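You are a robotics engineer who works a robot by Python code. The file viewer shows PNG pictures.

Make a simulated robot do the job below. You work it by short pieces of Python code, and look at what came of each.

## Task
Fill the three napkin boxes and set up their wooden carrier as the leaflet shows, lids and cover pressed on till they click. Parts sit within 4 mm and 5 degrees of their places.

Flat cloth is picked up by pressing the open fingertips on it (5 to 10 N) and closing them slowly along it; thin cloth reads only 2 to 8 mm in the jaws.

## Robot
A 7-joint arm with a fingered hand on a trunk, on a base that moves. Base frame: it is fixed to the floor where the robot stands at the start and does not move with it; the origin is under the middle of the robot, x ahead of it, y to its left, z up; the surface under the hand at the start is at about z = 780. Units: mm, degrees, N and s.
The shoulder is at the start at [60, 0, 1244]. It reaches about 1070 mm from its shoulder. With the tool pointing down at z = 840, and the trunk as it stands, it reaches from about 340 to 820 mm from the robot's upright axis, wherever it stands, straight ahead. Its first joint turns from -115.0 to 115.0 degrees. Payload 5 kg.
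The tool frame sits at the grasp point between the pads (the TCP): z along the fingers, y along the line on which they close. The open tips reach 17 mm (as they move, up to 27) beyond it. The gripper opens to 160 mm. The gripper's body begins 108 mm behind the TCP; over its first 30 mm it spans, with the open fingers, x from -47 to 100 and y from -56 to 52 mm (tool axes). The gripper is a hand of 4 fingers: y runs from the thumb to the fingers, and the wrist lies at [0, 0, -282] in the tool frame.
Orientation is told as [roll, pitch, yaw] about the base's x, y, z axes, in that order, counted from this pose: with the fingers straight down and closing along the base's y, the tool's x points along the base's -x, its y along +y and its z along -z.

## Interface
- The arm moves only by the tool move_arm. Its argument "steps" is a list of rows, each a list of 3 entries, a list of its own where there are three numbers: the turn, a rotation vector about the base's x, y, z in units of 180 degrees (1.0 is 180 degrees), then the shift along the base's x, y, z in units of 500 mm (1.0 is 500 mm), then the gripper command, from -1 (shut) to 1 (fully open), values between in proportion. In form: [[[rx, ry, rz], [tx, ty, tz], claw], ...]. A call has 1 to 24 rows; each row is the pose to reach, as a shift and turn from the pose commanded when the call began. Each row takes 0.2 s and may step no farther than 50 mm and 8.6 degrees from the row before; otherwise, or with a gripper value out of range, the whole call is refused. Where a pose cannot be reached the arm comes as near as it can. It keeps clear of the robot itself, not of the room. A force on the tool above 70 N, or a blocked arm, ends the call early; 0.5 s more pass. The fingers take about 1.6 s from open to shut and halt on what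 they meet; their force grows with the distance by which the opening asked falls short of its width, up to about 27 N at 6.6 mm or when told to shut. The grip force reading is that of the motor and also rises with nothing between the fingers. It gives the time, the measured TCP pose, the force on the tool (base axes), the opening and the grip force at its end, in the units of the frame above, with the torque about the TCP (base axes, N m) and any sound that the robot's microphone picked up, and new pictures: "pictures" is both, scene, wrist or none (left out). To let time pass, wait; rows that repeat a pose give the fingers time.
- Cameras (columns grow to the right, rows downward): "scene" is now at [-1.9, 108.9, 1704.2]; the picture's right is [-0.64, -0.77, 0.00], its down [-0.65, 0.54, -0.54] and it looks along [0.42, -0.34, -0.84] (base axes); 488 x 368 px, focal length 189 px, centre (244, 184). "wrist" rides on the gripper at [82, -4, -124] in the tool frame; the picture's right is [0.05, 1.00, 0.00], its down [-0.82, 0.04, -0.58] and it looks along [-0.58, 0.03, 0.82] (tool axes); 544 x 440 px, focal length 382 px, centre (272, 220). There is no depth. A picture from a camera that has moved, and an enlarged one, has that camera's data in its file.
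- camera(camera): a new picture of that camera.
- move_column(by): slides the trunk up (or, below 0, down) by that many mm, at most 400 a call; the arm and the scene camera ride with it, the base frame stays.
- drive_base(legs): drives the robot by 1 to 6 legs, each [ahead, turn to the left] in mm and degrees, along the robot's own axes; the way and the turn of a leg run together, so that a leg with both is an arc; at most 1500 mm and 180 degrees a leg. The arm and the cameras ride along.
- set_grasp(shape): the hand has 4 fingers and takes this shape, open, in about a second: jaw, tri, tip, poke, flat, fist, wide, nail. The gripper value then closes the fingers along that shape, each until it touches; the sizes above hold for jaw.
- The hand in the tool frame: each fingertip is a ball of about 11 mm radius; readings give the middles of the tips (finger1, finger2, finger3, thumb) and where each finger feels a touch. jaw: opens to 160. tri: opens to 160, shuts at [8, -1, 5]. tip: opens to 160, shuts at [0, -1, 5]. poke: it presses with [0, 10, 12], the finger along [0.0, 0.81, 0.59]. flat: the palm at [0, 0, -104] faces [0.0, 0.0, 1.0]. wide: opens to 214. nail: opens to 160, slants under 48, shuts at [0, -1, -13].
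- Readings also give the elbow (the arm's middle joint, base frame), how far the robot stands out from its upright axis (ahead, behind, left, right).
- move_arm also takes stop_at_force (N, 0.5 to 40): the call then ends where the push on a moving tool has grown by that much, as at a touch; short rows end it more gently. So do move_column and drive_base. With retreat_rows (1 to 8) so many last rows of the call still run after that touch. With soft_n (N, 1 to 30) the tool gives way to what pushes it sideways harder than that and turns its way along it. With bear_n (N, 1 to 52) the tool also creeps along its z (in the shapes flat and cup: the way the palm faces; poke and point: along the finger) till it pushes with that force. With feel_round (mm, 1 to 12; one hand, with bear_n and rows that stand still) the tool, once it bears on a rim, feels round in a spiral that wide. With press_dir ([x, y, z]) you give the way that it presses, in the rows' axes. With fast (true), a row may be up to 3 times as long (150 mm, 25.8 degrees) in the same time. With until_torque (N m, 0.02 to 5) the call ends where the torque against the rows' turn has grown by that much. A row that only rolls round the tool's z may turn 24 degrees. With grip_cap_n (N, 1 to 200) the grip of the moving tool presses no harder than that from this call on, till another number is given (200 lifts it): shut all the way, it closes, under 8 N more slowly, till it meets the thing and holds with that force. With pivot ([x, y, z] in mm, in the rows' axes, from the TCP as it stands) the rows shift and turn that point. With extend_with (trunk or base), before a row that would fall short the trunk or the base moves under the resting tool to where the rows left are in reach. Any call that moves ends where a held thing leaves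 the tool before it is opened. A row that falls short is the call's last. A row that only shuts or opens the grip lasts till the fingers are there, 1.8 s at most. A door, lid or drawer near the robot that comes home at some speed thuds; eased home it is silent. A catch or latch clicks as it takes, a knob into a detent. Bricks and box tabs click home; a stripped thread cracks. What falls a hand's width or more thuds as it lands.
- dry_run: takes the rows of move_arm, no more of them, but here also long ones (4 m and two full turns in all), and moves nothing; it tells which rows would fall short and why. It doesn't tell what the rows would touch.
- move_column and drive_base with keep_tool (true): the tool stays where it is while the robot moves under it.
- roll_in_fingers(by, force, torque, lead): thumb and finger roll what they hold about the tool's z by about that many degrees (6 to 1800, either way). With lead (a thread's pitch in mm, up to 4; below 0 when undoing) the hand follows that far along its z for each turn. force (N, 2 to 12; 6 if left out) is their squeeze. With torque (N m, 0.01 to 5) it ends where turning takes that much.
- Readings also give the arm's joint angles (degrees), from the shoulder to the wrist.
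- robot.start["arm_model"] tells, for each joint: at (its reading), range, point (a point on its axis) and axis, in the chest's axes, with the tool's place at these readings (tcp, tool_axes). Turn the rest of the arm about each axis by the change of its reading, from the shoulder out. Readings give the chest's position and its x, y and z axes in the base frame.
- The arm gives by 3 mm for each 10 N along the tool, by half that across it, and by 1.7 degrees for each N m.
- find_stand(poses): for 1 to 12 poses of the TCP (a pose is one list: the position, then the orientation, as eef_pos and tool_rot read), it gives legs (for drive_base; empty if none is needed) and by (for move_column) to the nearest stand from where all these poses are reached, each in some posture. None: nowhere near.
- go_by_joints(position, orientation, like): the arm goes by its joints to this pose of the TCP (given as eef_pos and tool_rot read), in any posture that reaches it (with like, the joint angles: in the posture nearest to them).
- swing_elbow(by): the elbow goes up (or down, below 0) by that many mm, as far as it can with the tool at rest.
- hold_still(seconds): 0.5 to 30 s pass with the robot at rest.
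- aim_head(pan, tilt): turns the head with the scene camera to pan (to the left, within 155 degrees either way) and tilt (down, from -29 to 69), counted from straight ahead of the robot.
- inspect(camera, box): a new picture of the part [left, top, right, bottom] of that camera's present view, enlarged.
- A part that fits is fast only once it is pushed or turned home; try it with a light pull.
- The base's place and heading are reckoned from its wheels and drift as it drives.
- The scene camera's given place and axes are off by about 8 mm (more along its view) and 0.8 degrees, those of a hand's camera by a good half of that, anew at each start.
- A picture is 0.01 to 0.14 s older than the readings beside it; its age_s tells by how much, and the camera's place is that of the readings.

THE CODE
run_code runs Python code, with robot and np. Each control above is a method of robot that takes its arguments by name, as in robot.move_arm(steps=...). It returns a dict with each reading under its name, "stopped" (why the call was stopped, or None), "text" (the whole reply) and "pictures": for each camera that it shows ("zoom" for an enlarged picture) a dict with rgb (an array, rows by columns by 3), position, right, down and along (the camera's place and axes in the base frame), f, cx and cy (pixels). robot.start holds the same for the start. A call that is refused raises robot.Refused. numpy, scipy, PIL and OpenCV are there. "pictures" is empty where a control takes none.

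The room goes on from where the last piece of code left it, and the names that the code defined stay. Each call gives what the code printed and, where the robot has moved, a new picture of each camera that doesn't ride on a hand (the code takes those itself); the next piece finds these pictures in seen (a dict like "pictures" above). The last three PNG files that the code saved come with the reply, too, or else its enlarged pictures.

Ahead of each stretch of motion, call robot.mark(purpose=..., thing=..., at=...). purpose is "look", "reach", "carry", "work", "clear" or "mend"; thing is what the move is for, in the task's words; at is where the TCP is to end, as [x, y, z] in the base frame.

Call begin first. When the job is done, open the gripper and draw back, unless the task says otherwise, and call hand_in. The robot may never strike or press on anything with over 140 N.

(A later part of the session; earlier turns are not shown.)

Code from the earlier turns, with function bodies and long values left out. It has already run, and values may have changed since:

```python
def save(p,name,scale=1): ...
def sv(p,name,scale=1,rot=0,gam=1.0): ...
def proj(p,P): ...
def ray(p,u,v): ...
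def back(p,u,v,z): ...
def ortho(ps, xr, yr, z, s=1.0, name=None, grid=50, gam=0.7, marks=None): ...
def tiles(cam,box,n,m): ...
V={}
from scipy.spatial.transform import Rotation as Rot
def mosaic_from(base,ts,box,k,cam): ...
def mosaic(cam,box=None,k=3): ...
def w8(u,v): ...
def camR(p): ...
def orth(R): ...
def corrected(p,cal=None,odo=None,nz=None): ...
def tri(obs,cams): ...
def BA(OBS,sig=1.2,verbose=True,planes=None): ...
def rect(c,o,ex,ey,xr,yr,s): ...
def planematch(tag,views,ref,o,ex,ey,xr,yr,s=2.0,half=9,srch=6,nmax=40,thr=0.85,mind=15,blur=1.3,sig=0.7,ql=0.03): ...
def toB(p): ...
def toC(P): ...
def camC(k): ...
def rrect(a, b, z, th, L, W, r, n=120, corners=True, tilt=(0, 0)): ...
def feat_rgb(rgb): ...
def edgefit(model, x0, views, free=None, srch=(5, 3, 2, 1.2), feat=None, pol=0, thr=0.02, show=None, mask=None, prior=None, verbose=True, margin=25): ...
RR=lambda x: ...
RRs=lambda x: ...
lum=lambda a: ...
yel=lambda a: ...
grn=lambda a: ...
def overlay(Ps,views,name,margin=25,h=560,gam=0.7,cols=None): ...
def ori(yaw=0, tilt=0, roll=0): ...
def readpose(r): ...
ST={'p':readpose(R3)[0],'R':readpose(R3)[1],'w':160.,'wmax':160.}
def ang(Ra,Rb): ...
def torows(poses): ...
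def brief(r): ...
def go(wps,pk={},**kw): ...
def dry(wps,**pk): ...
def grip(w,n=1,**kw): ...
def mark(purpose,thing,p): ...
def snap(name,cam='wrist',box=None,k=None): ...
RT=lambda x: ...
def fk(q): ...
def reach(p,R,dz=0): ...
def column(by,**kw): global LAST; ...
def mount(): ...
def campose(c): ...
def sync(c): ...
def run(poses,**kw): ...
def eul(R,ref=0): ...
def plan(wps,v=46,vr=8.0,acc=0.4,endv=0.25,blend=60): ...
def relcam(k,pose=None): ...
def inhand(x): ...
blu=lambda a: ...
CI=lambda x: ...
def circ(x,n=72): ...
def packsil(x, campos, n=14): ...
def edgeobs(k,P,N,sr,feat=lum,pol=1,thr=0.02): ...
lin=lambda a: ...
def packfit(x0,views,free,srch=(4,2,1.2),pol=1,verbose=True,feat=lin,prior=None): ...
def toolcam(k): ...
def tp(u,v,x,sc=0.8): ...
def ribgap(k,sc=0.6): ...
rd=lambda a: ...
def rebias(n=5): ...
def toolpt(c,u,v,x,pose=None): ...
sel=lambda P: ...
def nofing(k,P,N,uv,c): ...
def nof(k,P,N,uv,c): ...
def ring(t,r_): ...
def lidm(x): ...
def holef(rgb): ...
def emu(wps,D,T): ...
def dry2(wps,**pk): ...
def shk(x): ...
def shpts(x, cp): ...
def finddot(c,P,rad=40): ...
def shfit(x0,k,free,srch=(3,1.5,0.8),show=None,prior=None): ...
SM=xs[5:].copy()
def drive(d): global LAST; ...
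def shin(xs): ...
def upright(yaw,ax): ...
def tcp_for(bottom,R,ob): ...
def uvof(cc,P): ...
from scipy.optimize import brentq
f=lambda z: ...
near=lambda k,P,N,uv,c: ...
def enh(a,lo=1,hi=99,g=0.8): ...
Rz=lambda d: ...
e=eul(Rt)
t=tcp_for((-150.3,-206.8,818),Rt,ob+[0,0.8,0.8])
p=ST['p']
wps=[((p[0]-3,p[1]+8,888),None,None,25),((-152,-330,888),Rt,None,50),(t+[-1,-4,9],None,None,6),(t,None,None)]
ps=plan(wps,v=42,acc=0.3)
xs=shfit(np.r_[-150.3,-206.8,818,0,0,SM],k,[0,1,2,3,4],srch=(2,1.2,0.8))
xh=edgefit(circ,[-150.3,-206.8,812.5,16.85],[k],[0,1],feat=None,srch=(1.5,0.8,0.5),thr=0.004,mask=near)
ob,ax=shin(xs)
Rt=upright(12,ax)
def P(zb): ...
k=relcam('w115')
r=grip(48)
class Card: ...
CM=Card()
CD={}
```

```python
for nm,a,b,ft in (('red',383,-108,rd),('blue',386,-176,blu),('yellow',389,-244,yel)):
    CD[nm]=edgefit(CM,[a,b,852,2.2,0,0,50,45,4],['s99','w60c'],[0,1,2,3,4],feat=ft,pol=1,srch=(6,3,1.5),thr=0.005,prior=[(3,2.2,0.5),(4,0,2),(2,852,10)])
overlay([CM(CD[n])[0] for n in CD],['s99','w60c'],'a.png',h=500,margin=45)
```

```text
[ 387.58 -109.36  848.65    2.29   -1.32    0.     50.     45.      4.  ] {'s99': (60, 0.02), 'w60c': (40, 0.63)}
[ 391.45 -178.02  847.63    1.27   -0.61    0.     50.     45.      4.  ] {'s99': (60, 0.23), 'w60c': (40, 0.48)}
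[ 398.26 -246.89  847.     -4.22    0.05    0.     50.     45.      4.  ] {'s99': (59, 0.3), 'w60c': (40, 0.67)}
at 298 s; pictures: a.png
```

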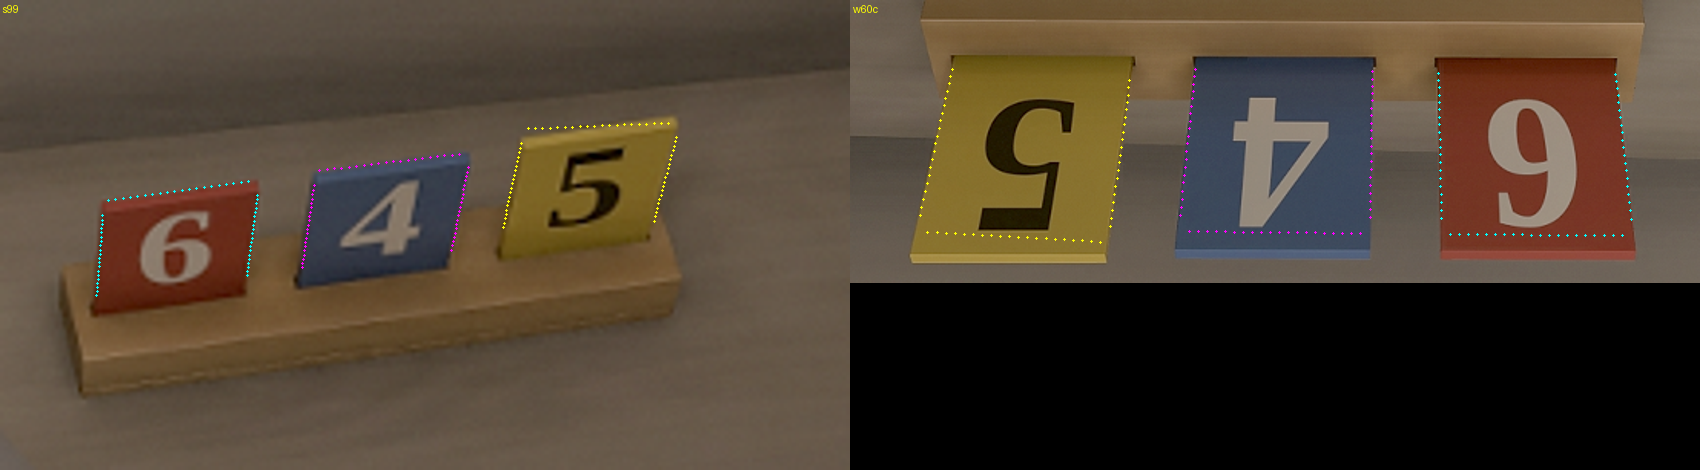

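```python
for nm,a,b,ft in (('red',379,-108,rd),('blue',381.5,-176,blu),('yellow',385,-244,yel)):
    CD[nm]=edgefit(CM,[a,b,857,2.2,0,0,50,45,4],['s99','w60c'],[0,1,2,3,4],feat=ft,pol=1,srch=(4,2,1.2),thr=0.005,prior=[(3,2.2,0.3),(4,0,1),(2,857,10)])
overlay([CM(CD[n])[0] for n in CD],['s99','w60c'],'a.png',h=500,margin=45)
cw=camC('w60c'); cs=camC('s99'); cw2=camC('w54c'); cw3=camC('w100c')
# holder's front top edge, right end
for z in (800,803,806,809):
    print(z,back(cw,*proj(camC('w60c'),np.array([370.5,-276.5,800.])),z).round(1), back(cw2,1184,369,z).round(1), back(cw3,899,1043,z).round(1))
print(tri({'a':(1184,369),'b':(899,1043)},{'a':cw2,'b':cw3}).round(1), tri({'a':(1161,337),'b':(895,977)},{'a':cw2,'b':cw3}).round(1))
```

```text
[ 379.44 -110.03  858.47    2.45  -17.62    0.     50.     45.      4.  ] {'s99': (54, 0.29), 'w60c': (60, 0.25)}
[ 382.56 -178.21  858.24    2.09  -14.88    0.     50.     45.      4.  ] {'s99': (50, 0.26), 'w60c': (60, 0.02)}
[ 397.98 -246.98  855.59   -6.25    0.02    0.     50.     45.      4.  ] {'s99': (41, 0.43), 'w60c': (45, 0.51)}
800 [ 370.5 -276.5  800. ] [ 372.9 -273.7  800. ] [ 376.4 -275.   800. ]
803 [ 365.6 -275.3  803. ] [ 371.8 -274.8  803. ] [ 372.5 -276.2  803. ]
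806 [ 360.8 -274.2  806. ] [ 370.7 -275.9  806. ] [ 368.6 -277.5  806. ]
809 [ 355.9 -273.   809. ] [ 369.6 -277.   809. ] [ 364.7 -278.8  809. ]
[ 371.4 -275.9  804.1] [ 371.9 -275.5  784.7]
at 298 s; pictures: a.png
```

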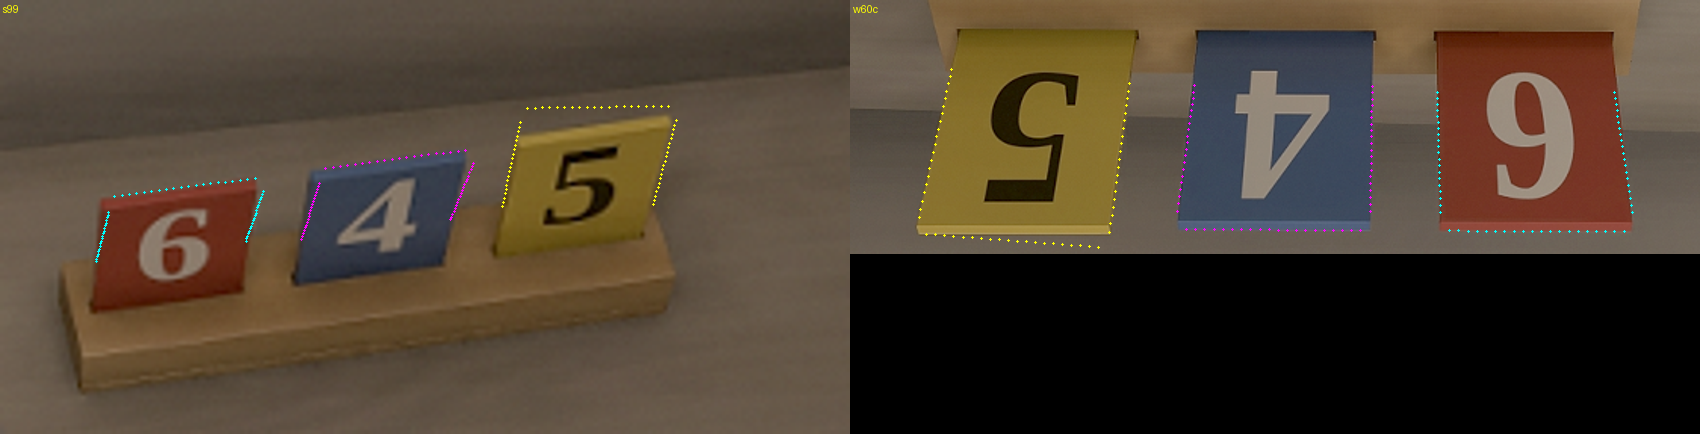

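```python
Rb=ori(92.2,-45); print(Rb.round(2))
p=ST['p']
way=[((p[0],p[1],948),None,48,12),((-70,-200,974),ori(24,-7,2),44,40),((190,-172,972),ori(75,-36),34,50),((330,-158,930),Rb,30)]
ps=plan(way,acc=0.3)
for q,R,w in ps: print(q.round(0),eul(R).round(0),round(reach(q,R,137)))
dry(way,acc=0.3)
for T in (-100,-130,-160):
    dz=137-T
    wp=way[:2]+[((190,-172,972+dz*0.6),ori(75,-36),34,50),((387,-157.5,885+dz),Rb,30,0),((387,-157.5,849+dz),Rb,30)]
    print(T,round(reach((387,-157.5,849),Rb,T))); dry2(wp)
```

```text
[[ 0.03 -1.    0.03]
 [-0.71 -0.04 -0.71]
 [ 0.71  0.   -0.71]]
[-150. -209.  865.] [12. -0.  4.] 356
[-150. -209.  893.] [12. -0.  4.] 339
[-150. -209.  933.] [12. -0.  4.] 316
[-119. -206.  958.] [17. -3.  3.] 335
[ -76. -201.  970.] [23. -7.  2.] 375
[ -38. -197.  974.] [ 30. -11.   2.] 417
[  -3. -193.  973.] [ 37. -14.   1.] 458
[  31. -189.  973.] [ 44. -18.   1.] 497
[  66. -185.  973.] [ 51. -22.   1.] 534
[ 101. -182.  973.] [ 58. -26.   1.] 567
[ 136. -178.  972.] [ 64. -30.   0.] 598
[ 172. -174.  971.] [ 71. -34.   0.] 627
[ 215. -169.  964.] [ 78. -38.   0.] 661
[ 259. -165.  951.] [ 83. -40.   0.] 696
[ 295. -161.  940.] [ 88. -43.   0.] 726
[ 319. -159.  933.] [ 91. -44.   0.] 744
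[ 330. -158.  930.] [ 92. -45.   0.] 752
17 rows: every row is in reach
fingertips at the last pose, as now bent (base frame): [[754.0, -576.0, 946.0], [756.0, -556.0, 924.0], [761.0, -534.0, 904.0], [827.0, -566.0, 926.0]]
-100 771
19 rows: every row is in reach

-130 768
19 rows: every row is in reach

-160 766
19 rows: every row is in reach
at 298 s; pictures: scene
```

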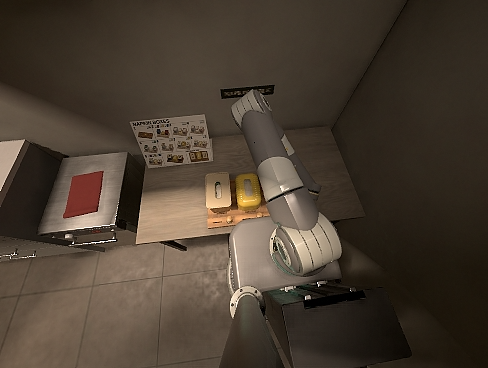

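```python
mark('reach','blue card',(387,-157.5,849))
way=[((p[0],p[1],960),None,48,8),((-70,-200,978),ori(24,-7,2),44,40),((190,-172,974),ori(75,-36),34,50),((335,-158,925),Rb,30)]
ps=plan(way,acc=0.3); print([(q.round(0).tolist()) for q,R,w in ps[:6]])
r=go(way,pk=dict(acc=0.3))
r=column(-237,keep_tool=True)
snap('w117'); k=relcam('w117'); snap('s117','scene')
sv(V['w117'],'a.png',1,gam=0.7); sv(V['s117'],'b.png',0.6,gam=0.8)
```

```text
[[-150.0, -209.0, 865.0], [-150.0, -209.0, 891.0], [-150.0, -209.0, 930.0], [-135.0, -207.0, 963.0], [-93.0, -203.0, 973.0], [-54.0, -198.0, 977.0]]
rows 18
t 301.7 at [ 334.  -156.9  922.5] -cmd [-1.   1.1 -2.5] rot [0.09 0.22 0.18] F [ 0.4  0.3 -0.1] M [-0.01  0.01  0.03] w 31.4 gf 0.1 | stopped: None
   fingertips: [[29.4, 26.5, 5.8], [0.9, 25.6, 6.2], [-29.8, 25.9, 6.0], [0.3, -28.6, 4.9]] | joint angles: [-28.5, 102.9, -67.1, 41.1, -127.9, -74.8, 29.8] | elbow: [489.5, -252.0, 1280.3] | joints allow a turn about the tool's z of: [140.0, -210.0] | trunk travel left (down, up): [-993.0, -3.0]
t 305.6 at [ 334.5 -156.8  922.1] -cmd [-0.5  1.2 -2.9] rot [0.2  0.08 0.42] F [ 0.6  0.  -0.3] M [-0.01 -0.03  0.03] w 31.4 gf 0.1 | stopped: None
   fingertips: [[29.4, 26.5, 5.8], [0.9, 25.6, 6.2], [-29.8, 25.9, 6.0], [0.3, -28.6, 4.9]] | joint angles: [-37.4, 81.7, -71.7, 61.3, -129.6, -78.6, 15.3] | elbow: [477.1, -192.2, 1191.8] | trunk travel left (down, up): [-756.0, 234.0]
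at 306 s; pictures: scene, a.png, b.png
```

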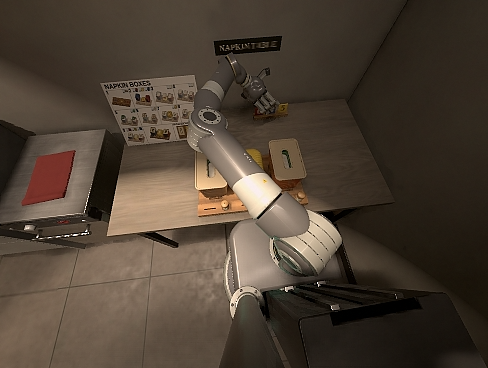

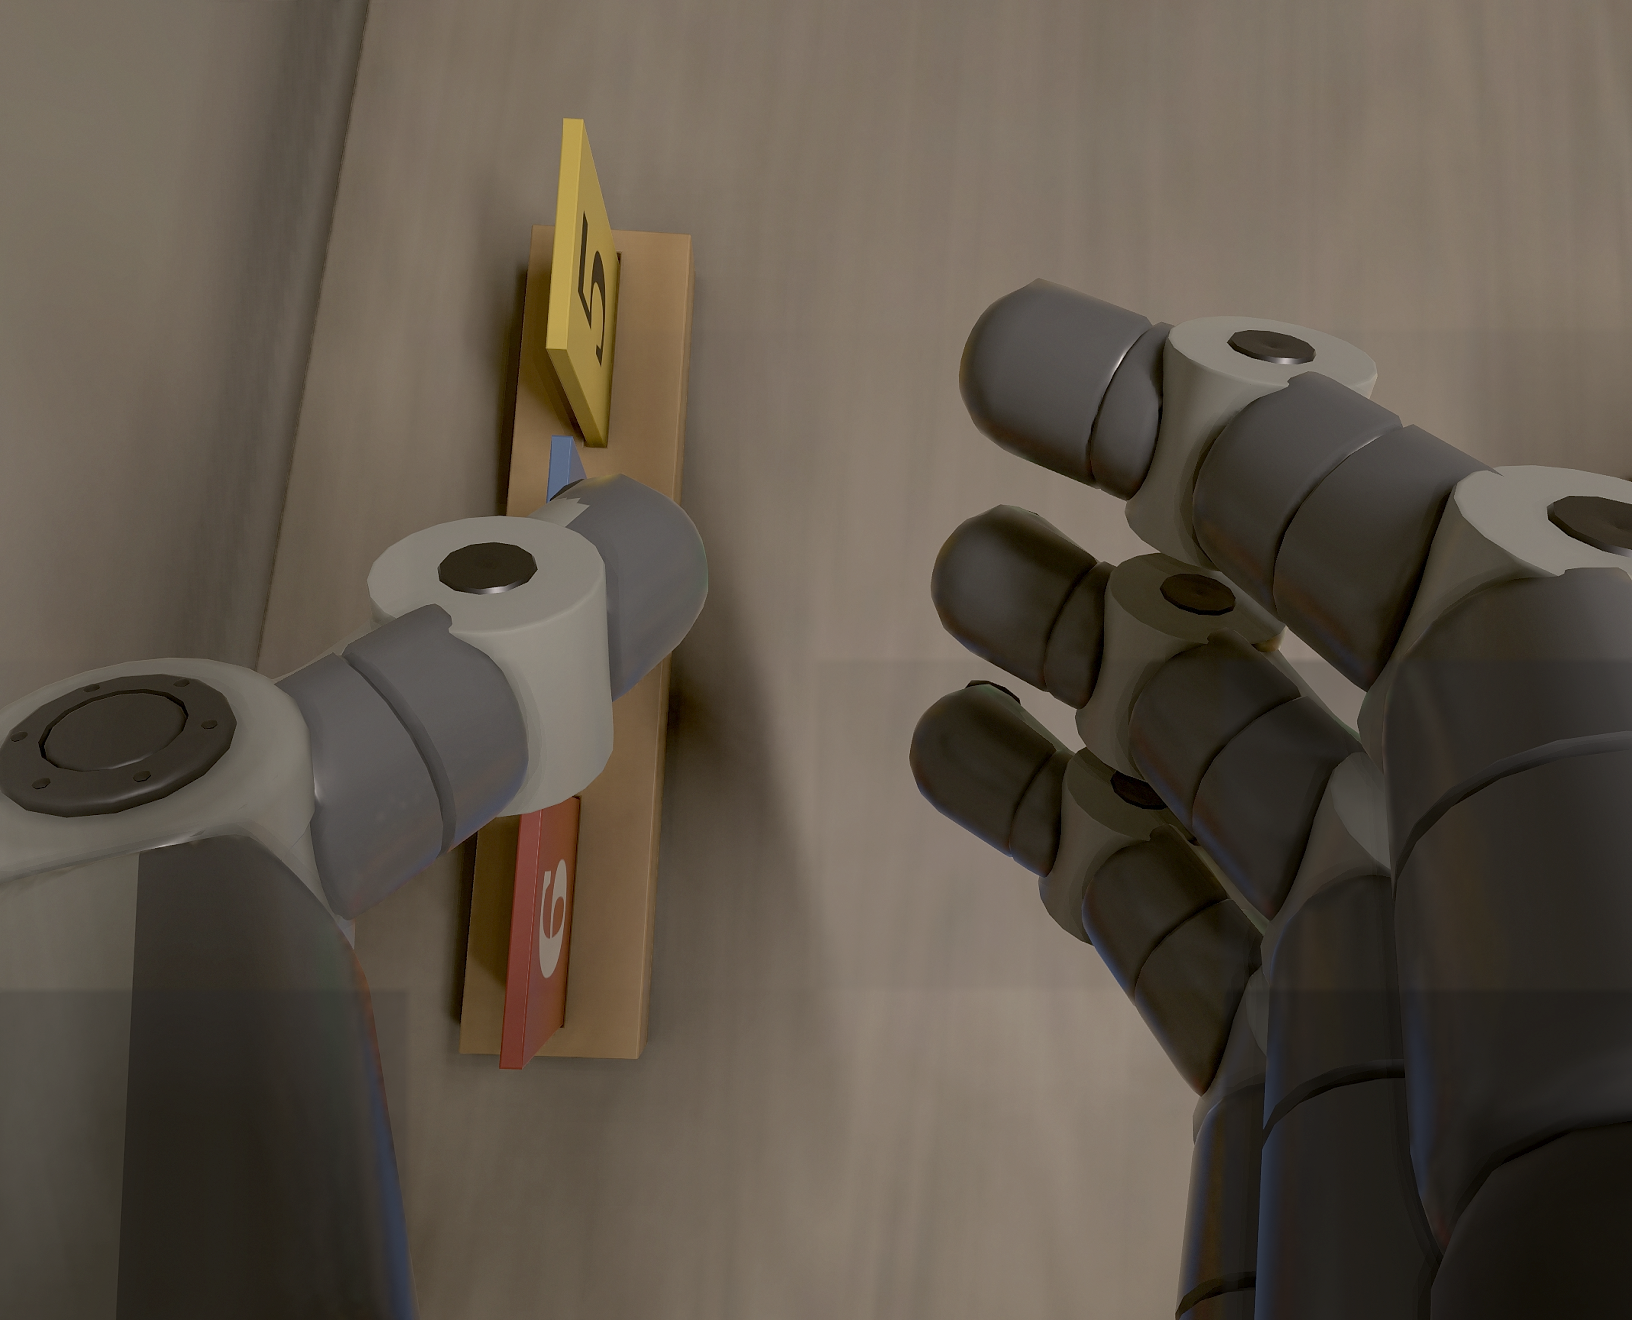

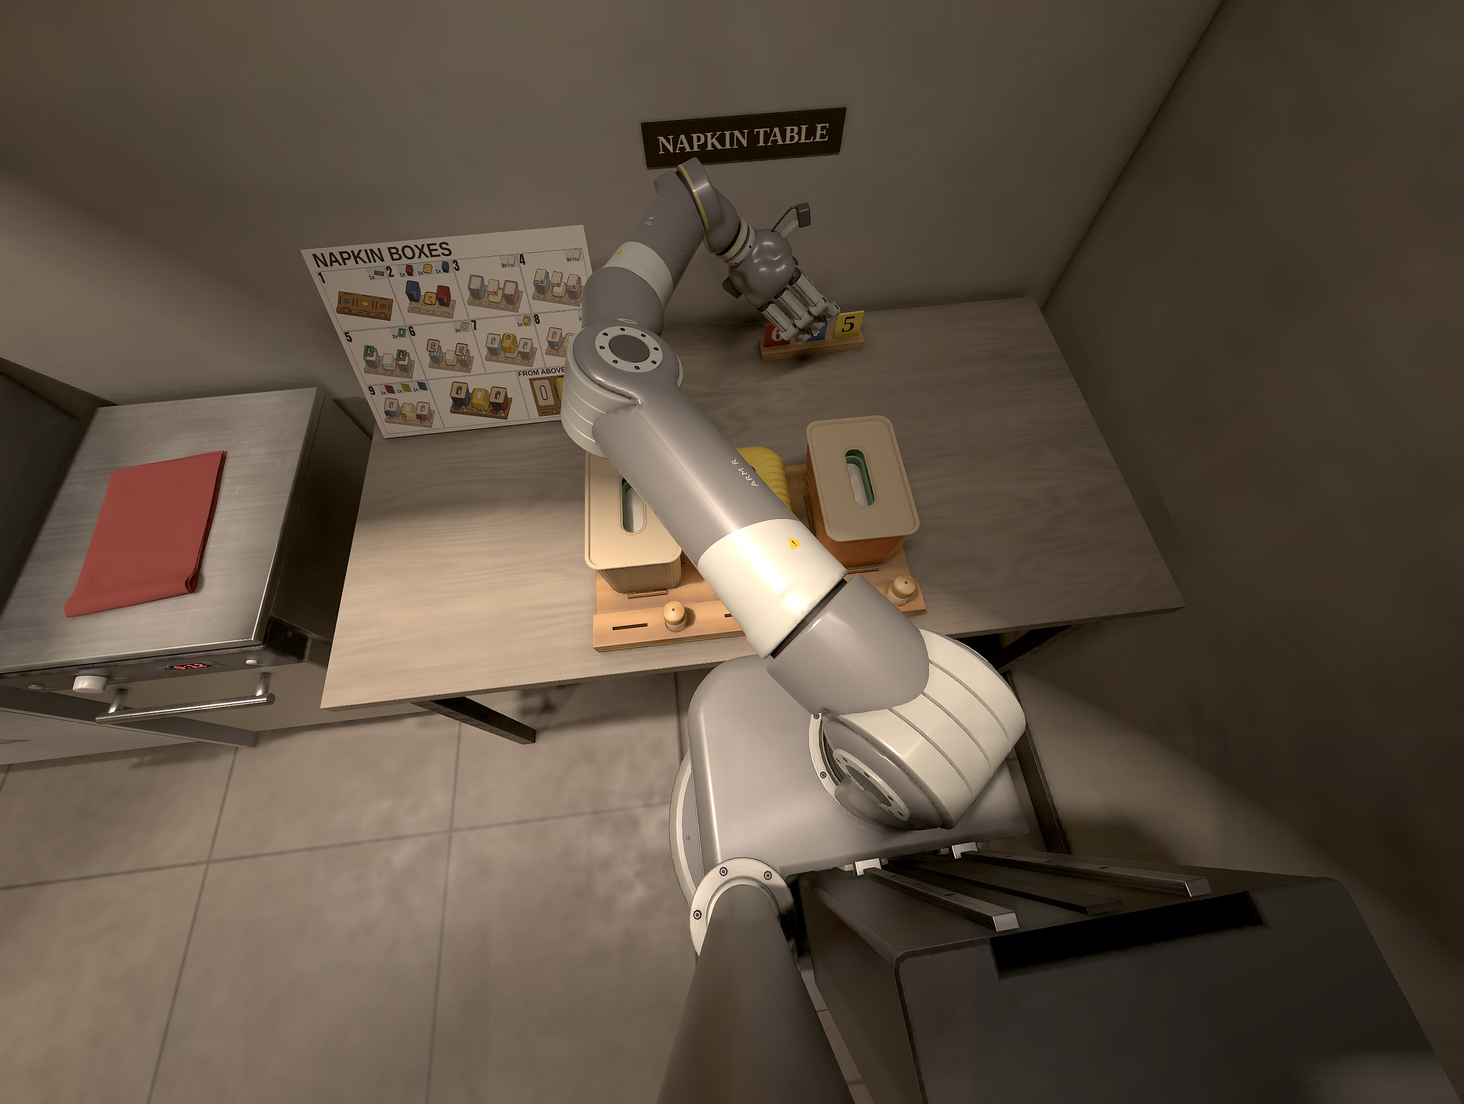

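```python
ST['p']=ST['p']+[-0.5,0.8,-2.2]; k=relcam('w117',(ST['p'],ST['R'])); c=camC(k); print(c['position'].round(1))
for z in (850,853,856,859):
    q=np.array([back(c,u,v,z) for u,v in [(573.5,118.5),(557,348),(563,436.5),(510.5,1068.5)]])
    print(z,q[:,:2].round(1).tolist(),'yellow len',np.linalg.norm(q[0]-q[1]).round(2),'span',np.linalg.norm(q[0]-q[3]).round(1))
for z in (801,803,805):
    q=np.array([back(c,u,v,z) for u,v in [(533,226),(690,236),(461,1053),(639,1059),(620,254),(607,447),(580,797),(564,1027)]])
    print(z,q[:,:2].round(1).tolist(),'slot',np.linalg.norm(q[4]-q[5]).round(2),np.linalg.norm(q[6]-q[7]).round(2),'2 pitch',np.linalg.norm(q[4]-q[6]).round(1))
```

```text
[ 339.1 -122.1 1072. ]
850 [[392.6, -272.1], [390.1, -220.5], [386.7, -201.8], [382.5, -80.2]] yellow len 51.7 span 192.2
853 [[391.8, -270.1], [389.4, -219.2], [386.1, -200.7], [381.9, -80.7]] yellow len 51.0 span 189.6
856 [[391.1, -268.1], [388.7, -217.8], [385.5, -199.6], [381.3, -81.3]] yellow len 50.3 span 187.0
859 [[390.4, -266.0], [388.0, -216.5], [384.8, -198.6], [380.7, -81.9]] yellow len 49.6 span 184.4
801 [[411.1, -274.3], [371.4, -275.6], [403.4, -73.4], [363.7, -74.9], [388.5, -268.9], [386.3, -217.7], [383.4, -132.2], [381.2, -80.6]] slot 51.26 51.58 2 pitch 136.8
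803 [[410.6, -273.2], [371.2, -274.5], [402.9, -73.8], [363.5, -75.3], [388.2, -267.8], [386.0, -217.0], [383.0, -132.1], [380.9, -80.9]] slot 50.88 51.2 2 pitch 135.8
805 [[410.1, -272.1], [371.0, -273.3], [402.4, -74.1], [363.4, -75.6], [387.8, -266.7], [385.6, -216.3], [382.7, -132.0], [380.6, -81.2]] slot 50.5 50.82 2 pitch 134.8
at 306 s; pictures: none, as the robot has not moved
```

```python
def align(R,v,n,frac=1.0):
    a=R@v/np.linalg.norm(v); w=np.cross(a,n/np.linalg.norm(n)); s=np.linalg.norm(w)
    return Rot.from_rotvec(w/max(s,1e-9)*np.arcsin(s)*frac).as_matrix()@R
def cardR(yaw,lean,spin=0): return (Rot.from_euler('z',yaw,degrees=True)*Rot.from_euler('y',lean,degrees=True)*Rot.from_euler('x',spin,degrees=True)).as_matrix()
vp=np.array([0,26.6,1.8]); 
Rc=cardR(2.2,-2.8); n=-Rc[:,0]
Rg=align(ori(92.2,-45),vp,n); print(eul(Rg).round(2))
topc=np.array([384.3,-174.3,857]); pin=topc+Rc@np.array([0,15.5,-10]); tg=pin-Rg@np.array([0,-1,5.3]); print(pin,tg,reach(tg,Rg,-97))
dry([(tg+[0,0,45],Rg,30,15),(tg,Rg,30)])
```

```text
[ 89.41 -44.86  -0.08]
[ 384.19 -158.79  847.01] [ 383.22 -155.04  850.77] 776.7280697244315
5 rows: every row is in reach
fingertips at the last pose, as now bent (base frame): [[814.0, -585.0, 869.0], [819.0, -564.0, 848.0], [823.0, -543.0, 826.0], [872.0, -574.0, 849.0]]
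at 306 s; pictures: scene
```

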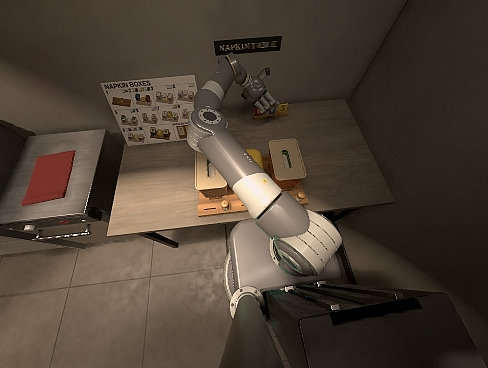

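```python
r=go([(tg+[0,0,48],Rg,28,16),(tg,Rg,26)],pk=dict(v=30,acc=0.34))
snap('w118'); k=relcam('w118'); c=camC(k)
sv(V['w118'],'a.png',1,gam=0.7)
```

```text
rows 6
t 308.0 at [ 384.2 -154.9  852.6] -cmd [1.  0.2 1.8] rot [-0.03  0.13  0.25] F [ 0.8 -0.5 -0.1] M [ 0.01  0.   -0.06] w 25.7 gf 0.1 | stopped: None
   fingertips: [[29.7, 24.2, 6.4], [-0.3, 24.2, 6.1], [-29.5, 24.3, 7.0], [0.0, -25.0, 3.5]] | joint angles: [-20.9, 92.0, -68.3, 28.1, -125.7, -94.9, 34.5] | elbow: [507.1, -301.9, 1116.5] | joints allow a turn about the tool's z of: [140.0, -210.0] | trunk travel left (down, up): [-756.0, 234.0]
at 308 s; pictures: scene, a.png
```

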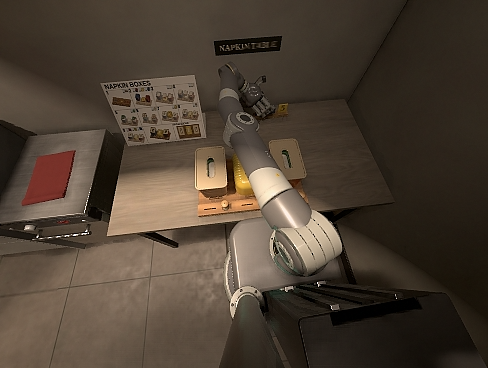

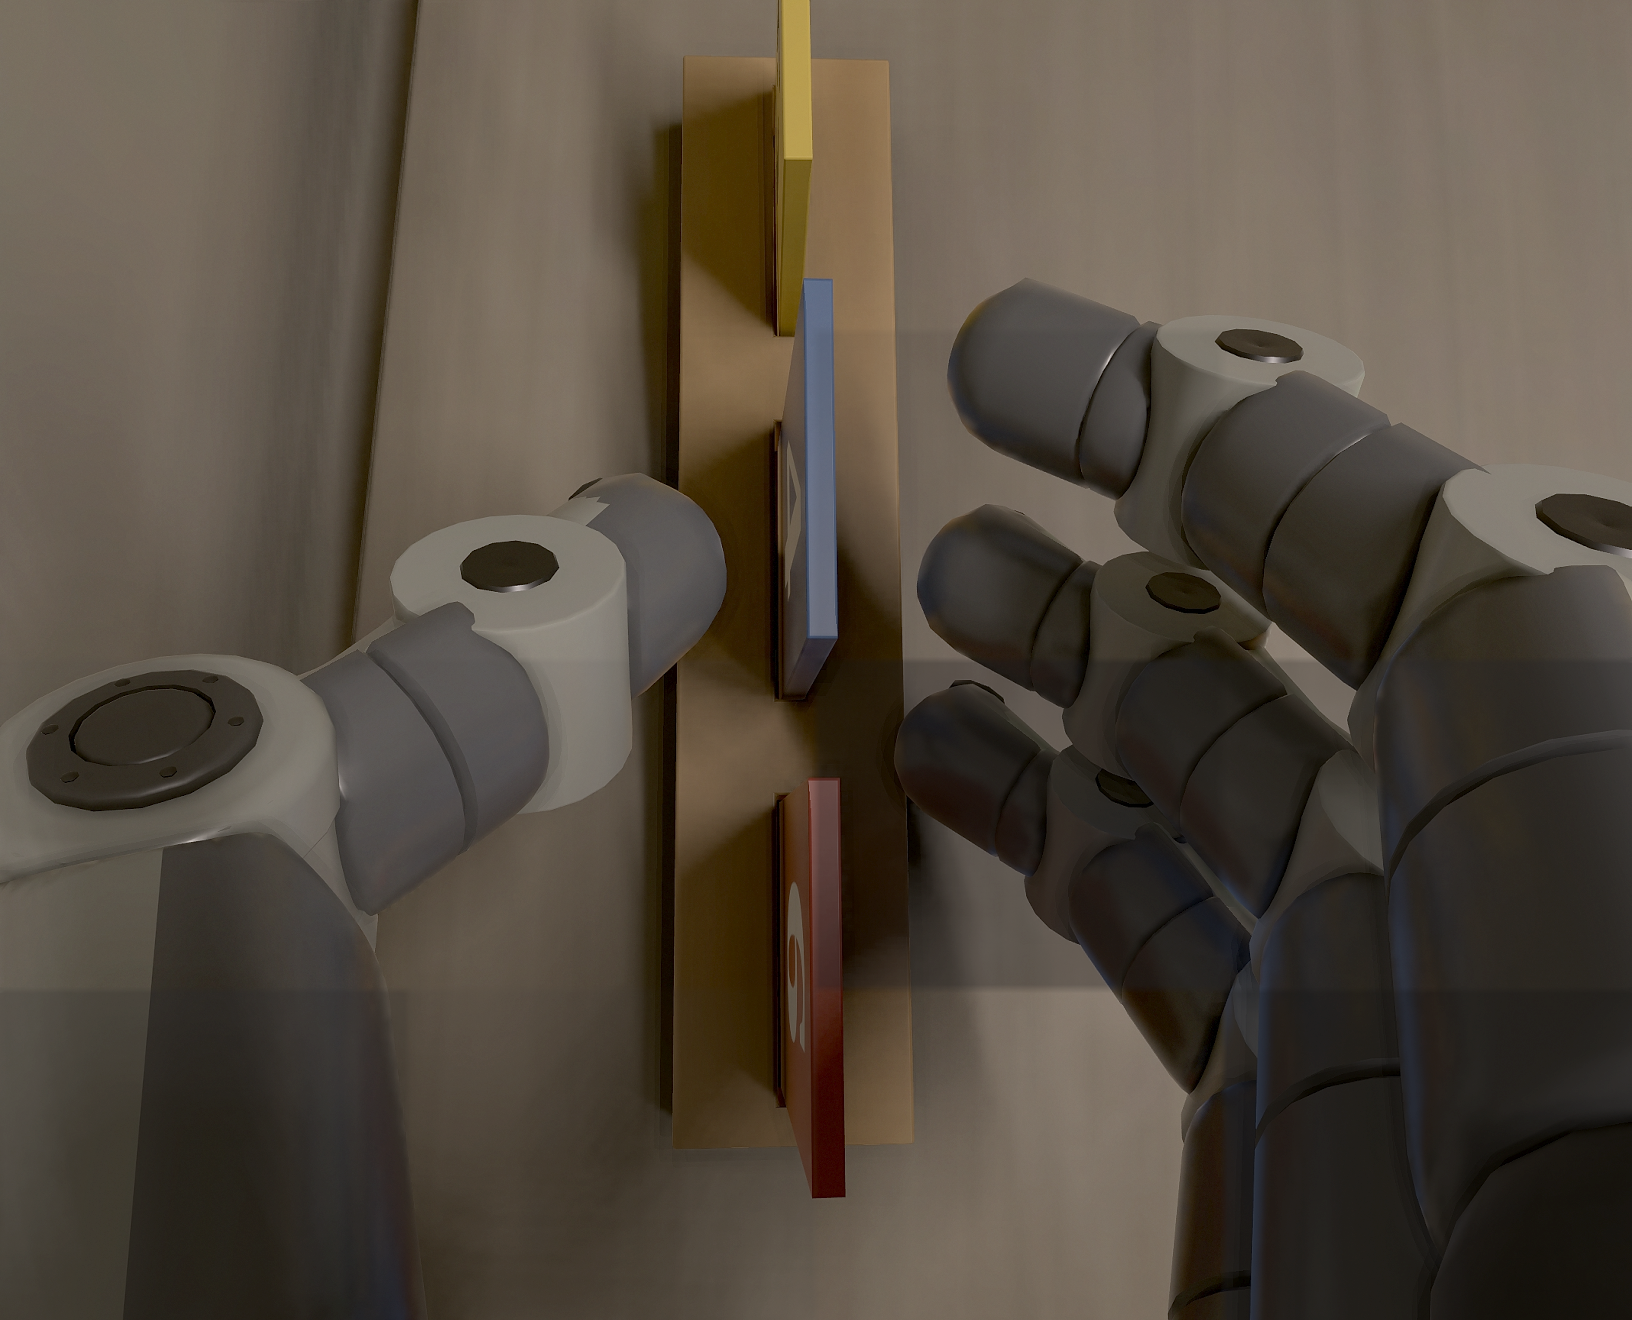

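```python
class Box:
    # x: a,b,z (middle of top face), yaw, lean, spin, W,H,t
    def __init__(s,cp,x0,zmin=None,minpx=0.0):
        R=cardR(*x0[3:6]); c=(cp-np.array(x0[:3]))@R; W,H,t=x0[6:9]; ctr=np.array([0,0,-H/2]); h=np.array([t,W,H])/2
        vis=lambda ax,sg:sg*(c-ctr)[ax]>h[ax]+minpx
        U=[];N=[];T=[]
        for ax in range(3):
            o=[i for i in range(3) if i!=ax]
            for s0 in(1,-1):
                for s1 in(1,-1):
                    if not(vis(o[0],s0) or vis(o[1],s1)): continue
                    m=5 if ax==0 else 20
                    for u in np.linspace(-1,1,m+2)[1:-1]*(0.6 if ax==0 else 1):
                        q=np.zeros(3); q[ax]=u; q[o[0]]=s0; q[o[1]]=s1; n=q.copy(); n[ax]=0; tt=np.zeros(3); tt[ax]=1
                        if zmin is not None and (R@(q*h+ctr))[2]+x0[2]<zmin: continue
                        U.append(q); N.append(n/2**.5); T.append(tt)
        s.U,s.N,s.T=map(np.array,(U,N,T))
    def __call__(s,x):
        R=cardR(*x[3:6]); W,H,t=x[6:9]; return (s.U*np.array([t,W,H])/2+[0,0,-H/2])@R.T+x[:3], s.N@R.T
    def tang(s,x): return s.T@cardR(*x[3:6]).T
for z in (853,856,859):
    q=np.array([back(c,u,v,z) for u,v in [(805,279.5),(832,279.5),(807,637),(836,637)]]); print(z,q[:,:2].round(1).tolist(),np.linalg.norm(q[0]-q[2]).round(2),np.linalg.norm(q[2]-q[3]).round(2))
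zt=brentq(lambda z:np.linalg.norm(back(c,818.5,279.5,z)-back(c,821.5,637,z))-50,840,870)
m=(back(c,818.5,279.5,zt)+back(c,821.5,637,zt))/2; x0=np.r_[m,2.2,-2.8,0,50,74.5,4]
B=Box(c['position'],x0,zmin=804)
xb=edgefit(B,x0,[k],[0,1,2,3,4,5,8],feat=None,srch=(0.8,0.5),thr=0.008,prior=[(5,0,0.5)],show='a.png',margin=60)
def cardin(x):
    R=cardR(*x[3:6]); return (np.array(x[:3])-ST['p'])@ST['R'], ST['R'].T@R
o,Ro=cardin(xb); print('pinch in card frame',((np.array([0,-1,5.3])-o)@Ro).round(1),' f3',((np.array([-30,11,6])-o)@Ro).round(1))
```

```text
853 [[386.9, -198.5], [383.2, -198.7], [385.1, -148.5], [381.3, -148.6]] 50.09 3.79
856 [[387.0, -196.9], [383.3, -197.1], [385.2, -147.9], [381.5, -148.0]] 49.06 3.71
859 [[387.0, -195.3], [383.5, -195.5], [385.3, -147.3], [381.7, -147.5]] 48.04 3.64
[ 384.07 -172.94  855.      2.26   -2.99    0.92   50.     74.5     3.76] {'w118c': (84, 0.18)}
pinch in card frame [ 0.3 14.  -8.2]  f3 [-11.8  35.  -29.7]
at 308 s; pictures: a.png
```

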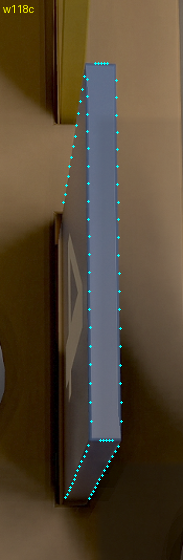

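```python
p=ST['p']+[0.1,1.2,-2.5]
r=run([(p,Rg,16),(p,Rg,16),(p,Rg,0)],grip_cap_n=12)
snap('w119'); k=relcam('w119'); c=camC(k)
sv(V['w119'],'a.png',1,gam=0.7)
```

```text
t 309.8 at [ 382.8 -153.1  850.5] -cmd [-0.5  0.7  2.2] rot [-0.03  0.2   0.18] F [ 0.7 -0.8  0.6] M [-0.    0.01  0.01] w 0.0 gf 12.0 | stopped: None
   mean force: [0.21, 0.23, 0.12] | fingertips: [[30.2, 7.5, 5.3], [-0.3, 11.0, 6.5], [-31.0, 8.1, 5.2], [0.4, -11.3, 3.9]] | touch: [-, [0.2, 3.2, 6.0], -, [-0.1, -1.3, 5.0]] | joint angles: [-21.0, 92.1, -68.2, 28.1, -125.6, -95.0, 34.7] | elbow: [507.2, -302.5, 1121.9] | joints allow a turn about the tool's z of: [140.0, -210.0] | trunk travel left (down, up): [-756.0, 234.0]
at 310 s; pictures: scene, a.png
```

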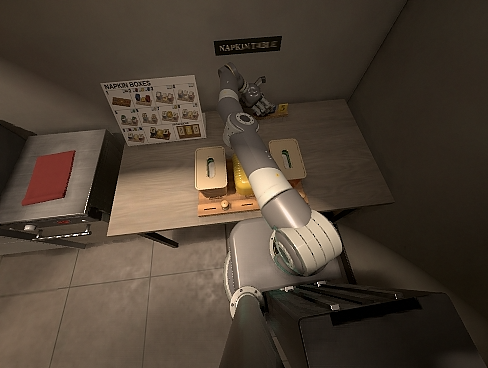

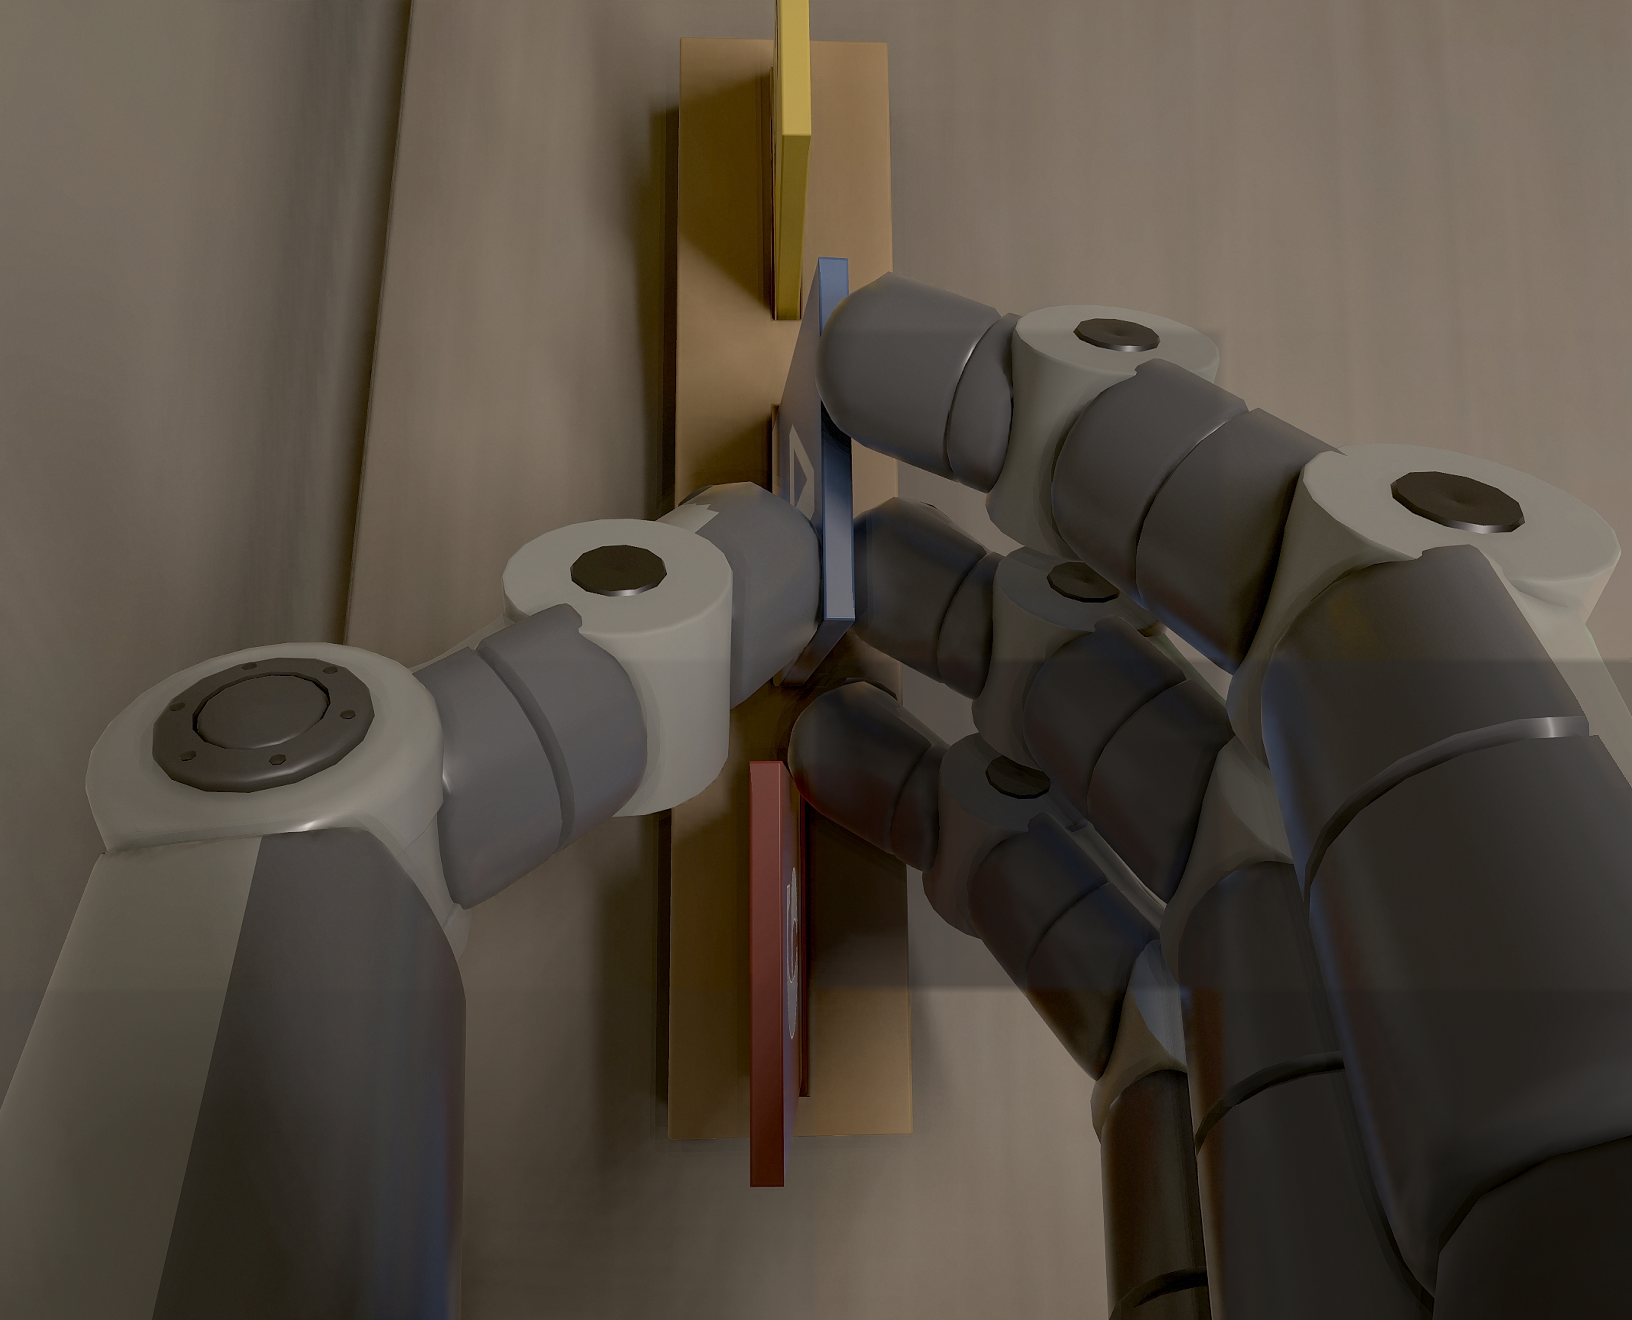

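```python
mark('carry','blue card into the left slot of the rail',(-152,212,858))
p=ST['p'].copy()
r=run([(p+[1.6,0,0.5],Rg,0),(p+[1.6,0,5],Rg,0),(p+[1.2,0,12],Rg,0),(p+[0.8,0,20],Rg,0),(p+[0.4,0,30],Rg,0)],stop_at_force=3)
snap('w120'); k=relcam('w120'); c=camC(k); snap('s120','scene',[245,85,300,130])
sv(V['w120'],'a.png',1,gam=0.7); sv(V['s120'],'b.png',3,gam=0.7)
```

```text
t 311.7 at [ 384.6 -152.2  881.1] -cmd [0.8 1.7 2.8] rot [-0.03  0.2   0.18] F [ 0.2  0.6 -1.1] M [ 0.    0.   -0.01] w 0.0 gf 12.2 | stopped: None
   fingertips: [[29.8, 5.0, 3.9], [-0.1, 11.9, 7.3], [-30.0, 5.4, 4.4], [0.3, -9.9, 2.8]] | touch: [-, [0.5, 3.5, 6.1], -, [-0.7, -0.3, 4.9]] | joint angles: [-22.0, 89.5, -68.7, 30.2, -125.5, -95.7, 33.0] | elbow: [506.4, -293.1, 1135.8] | joints allow a turn about the tool's z of: [140.0, -210.0] | trunk travel left (down, up): [-756.0, 234.0]
at 312 s; pictures: scene, a.png, b.png
```

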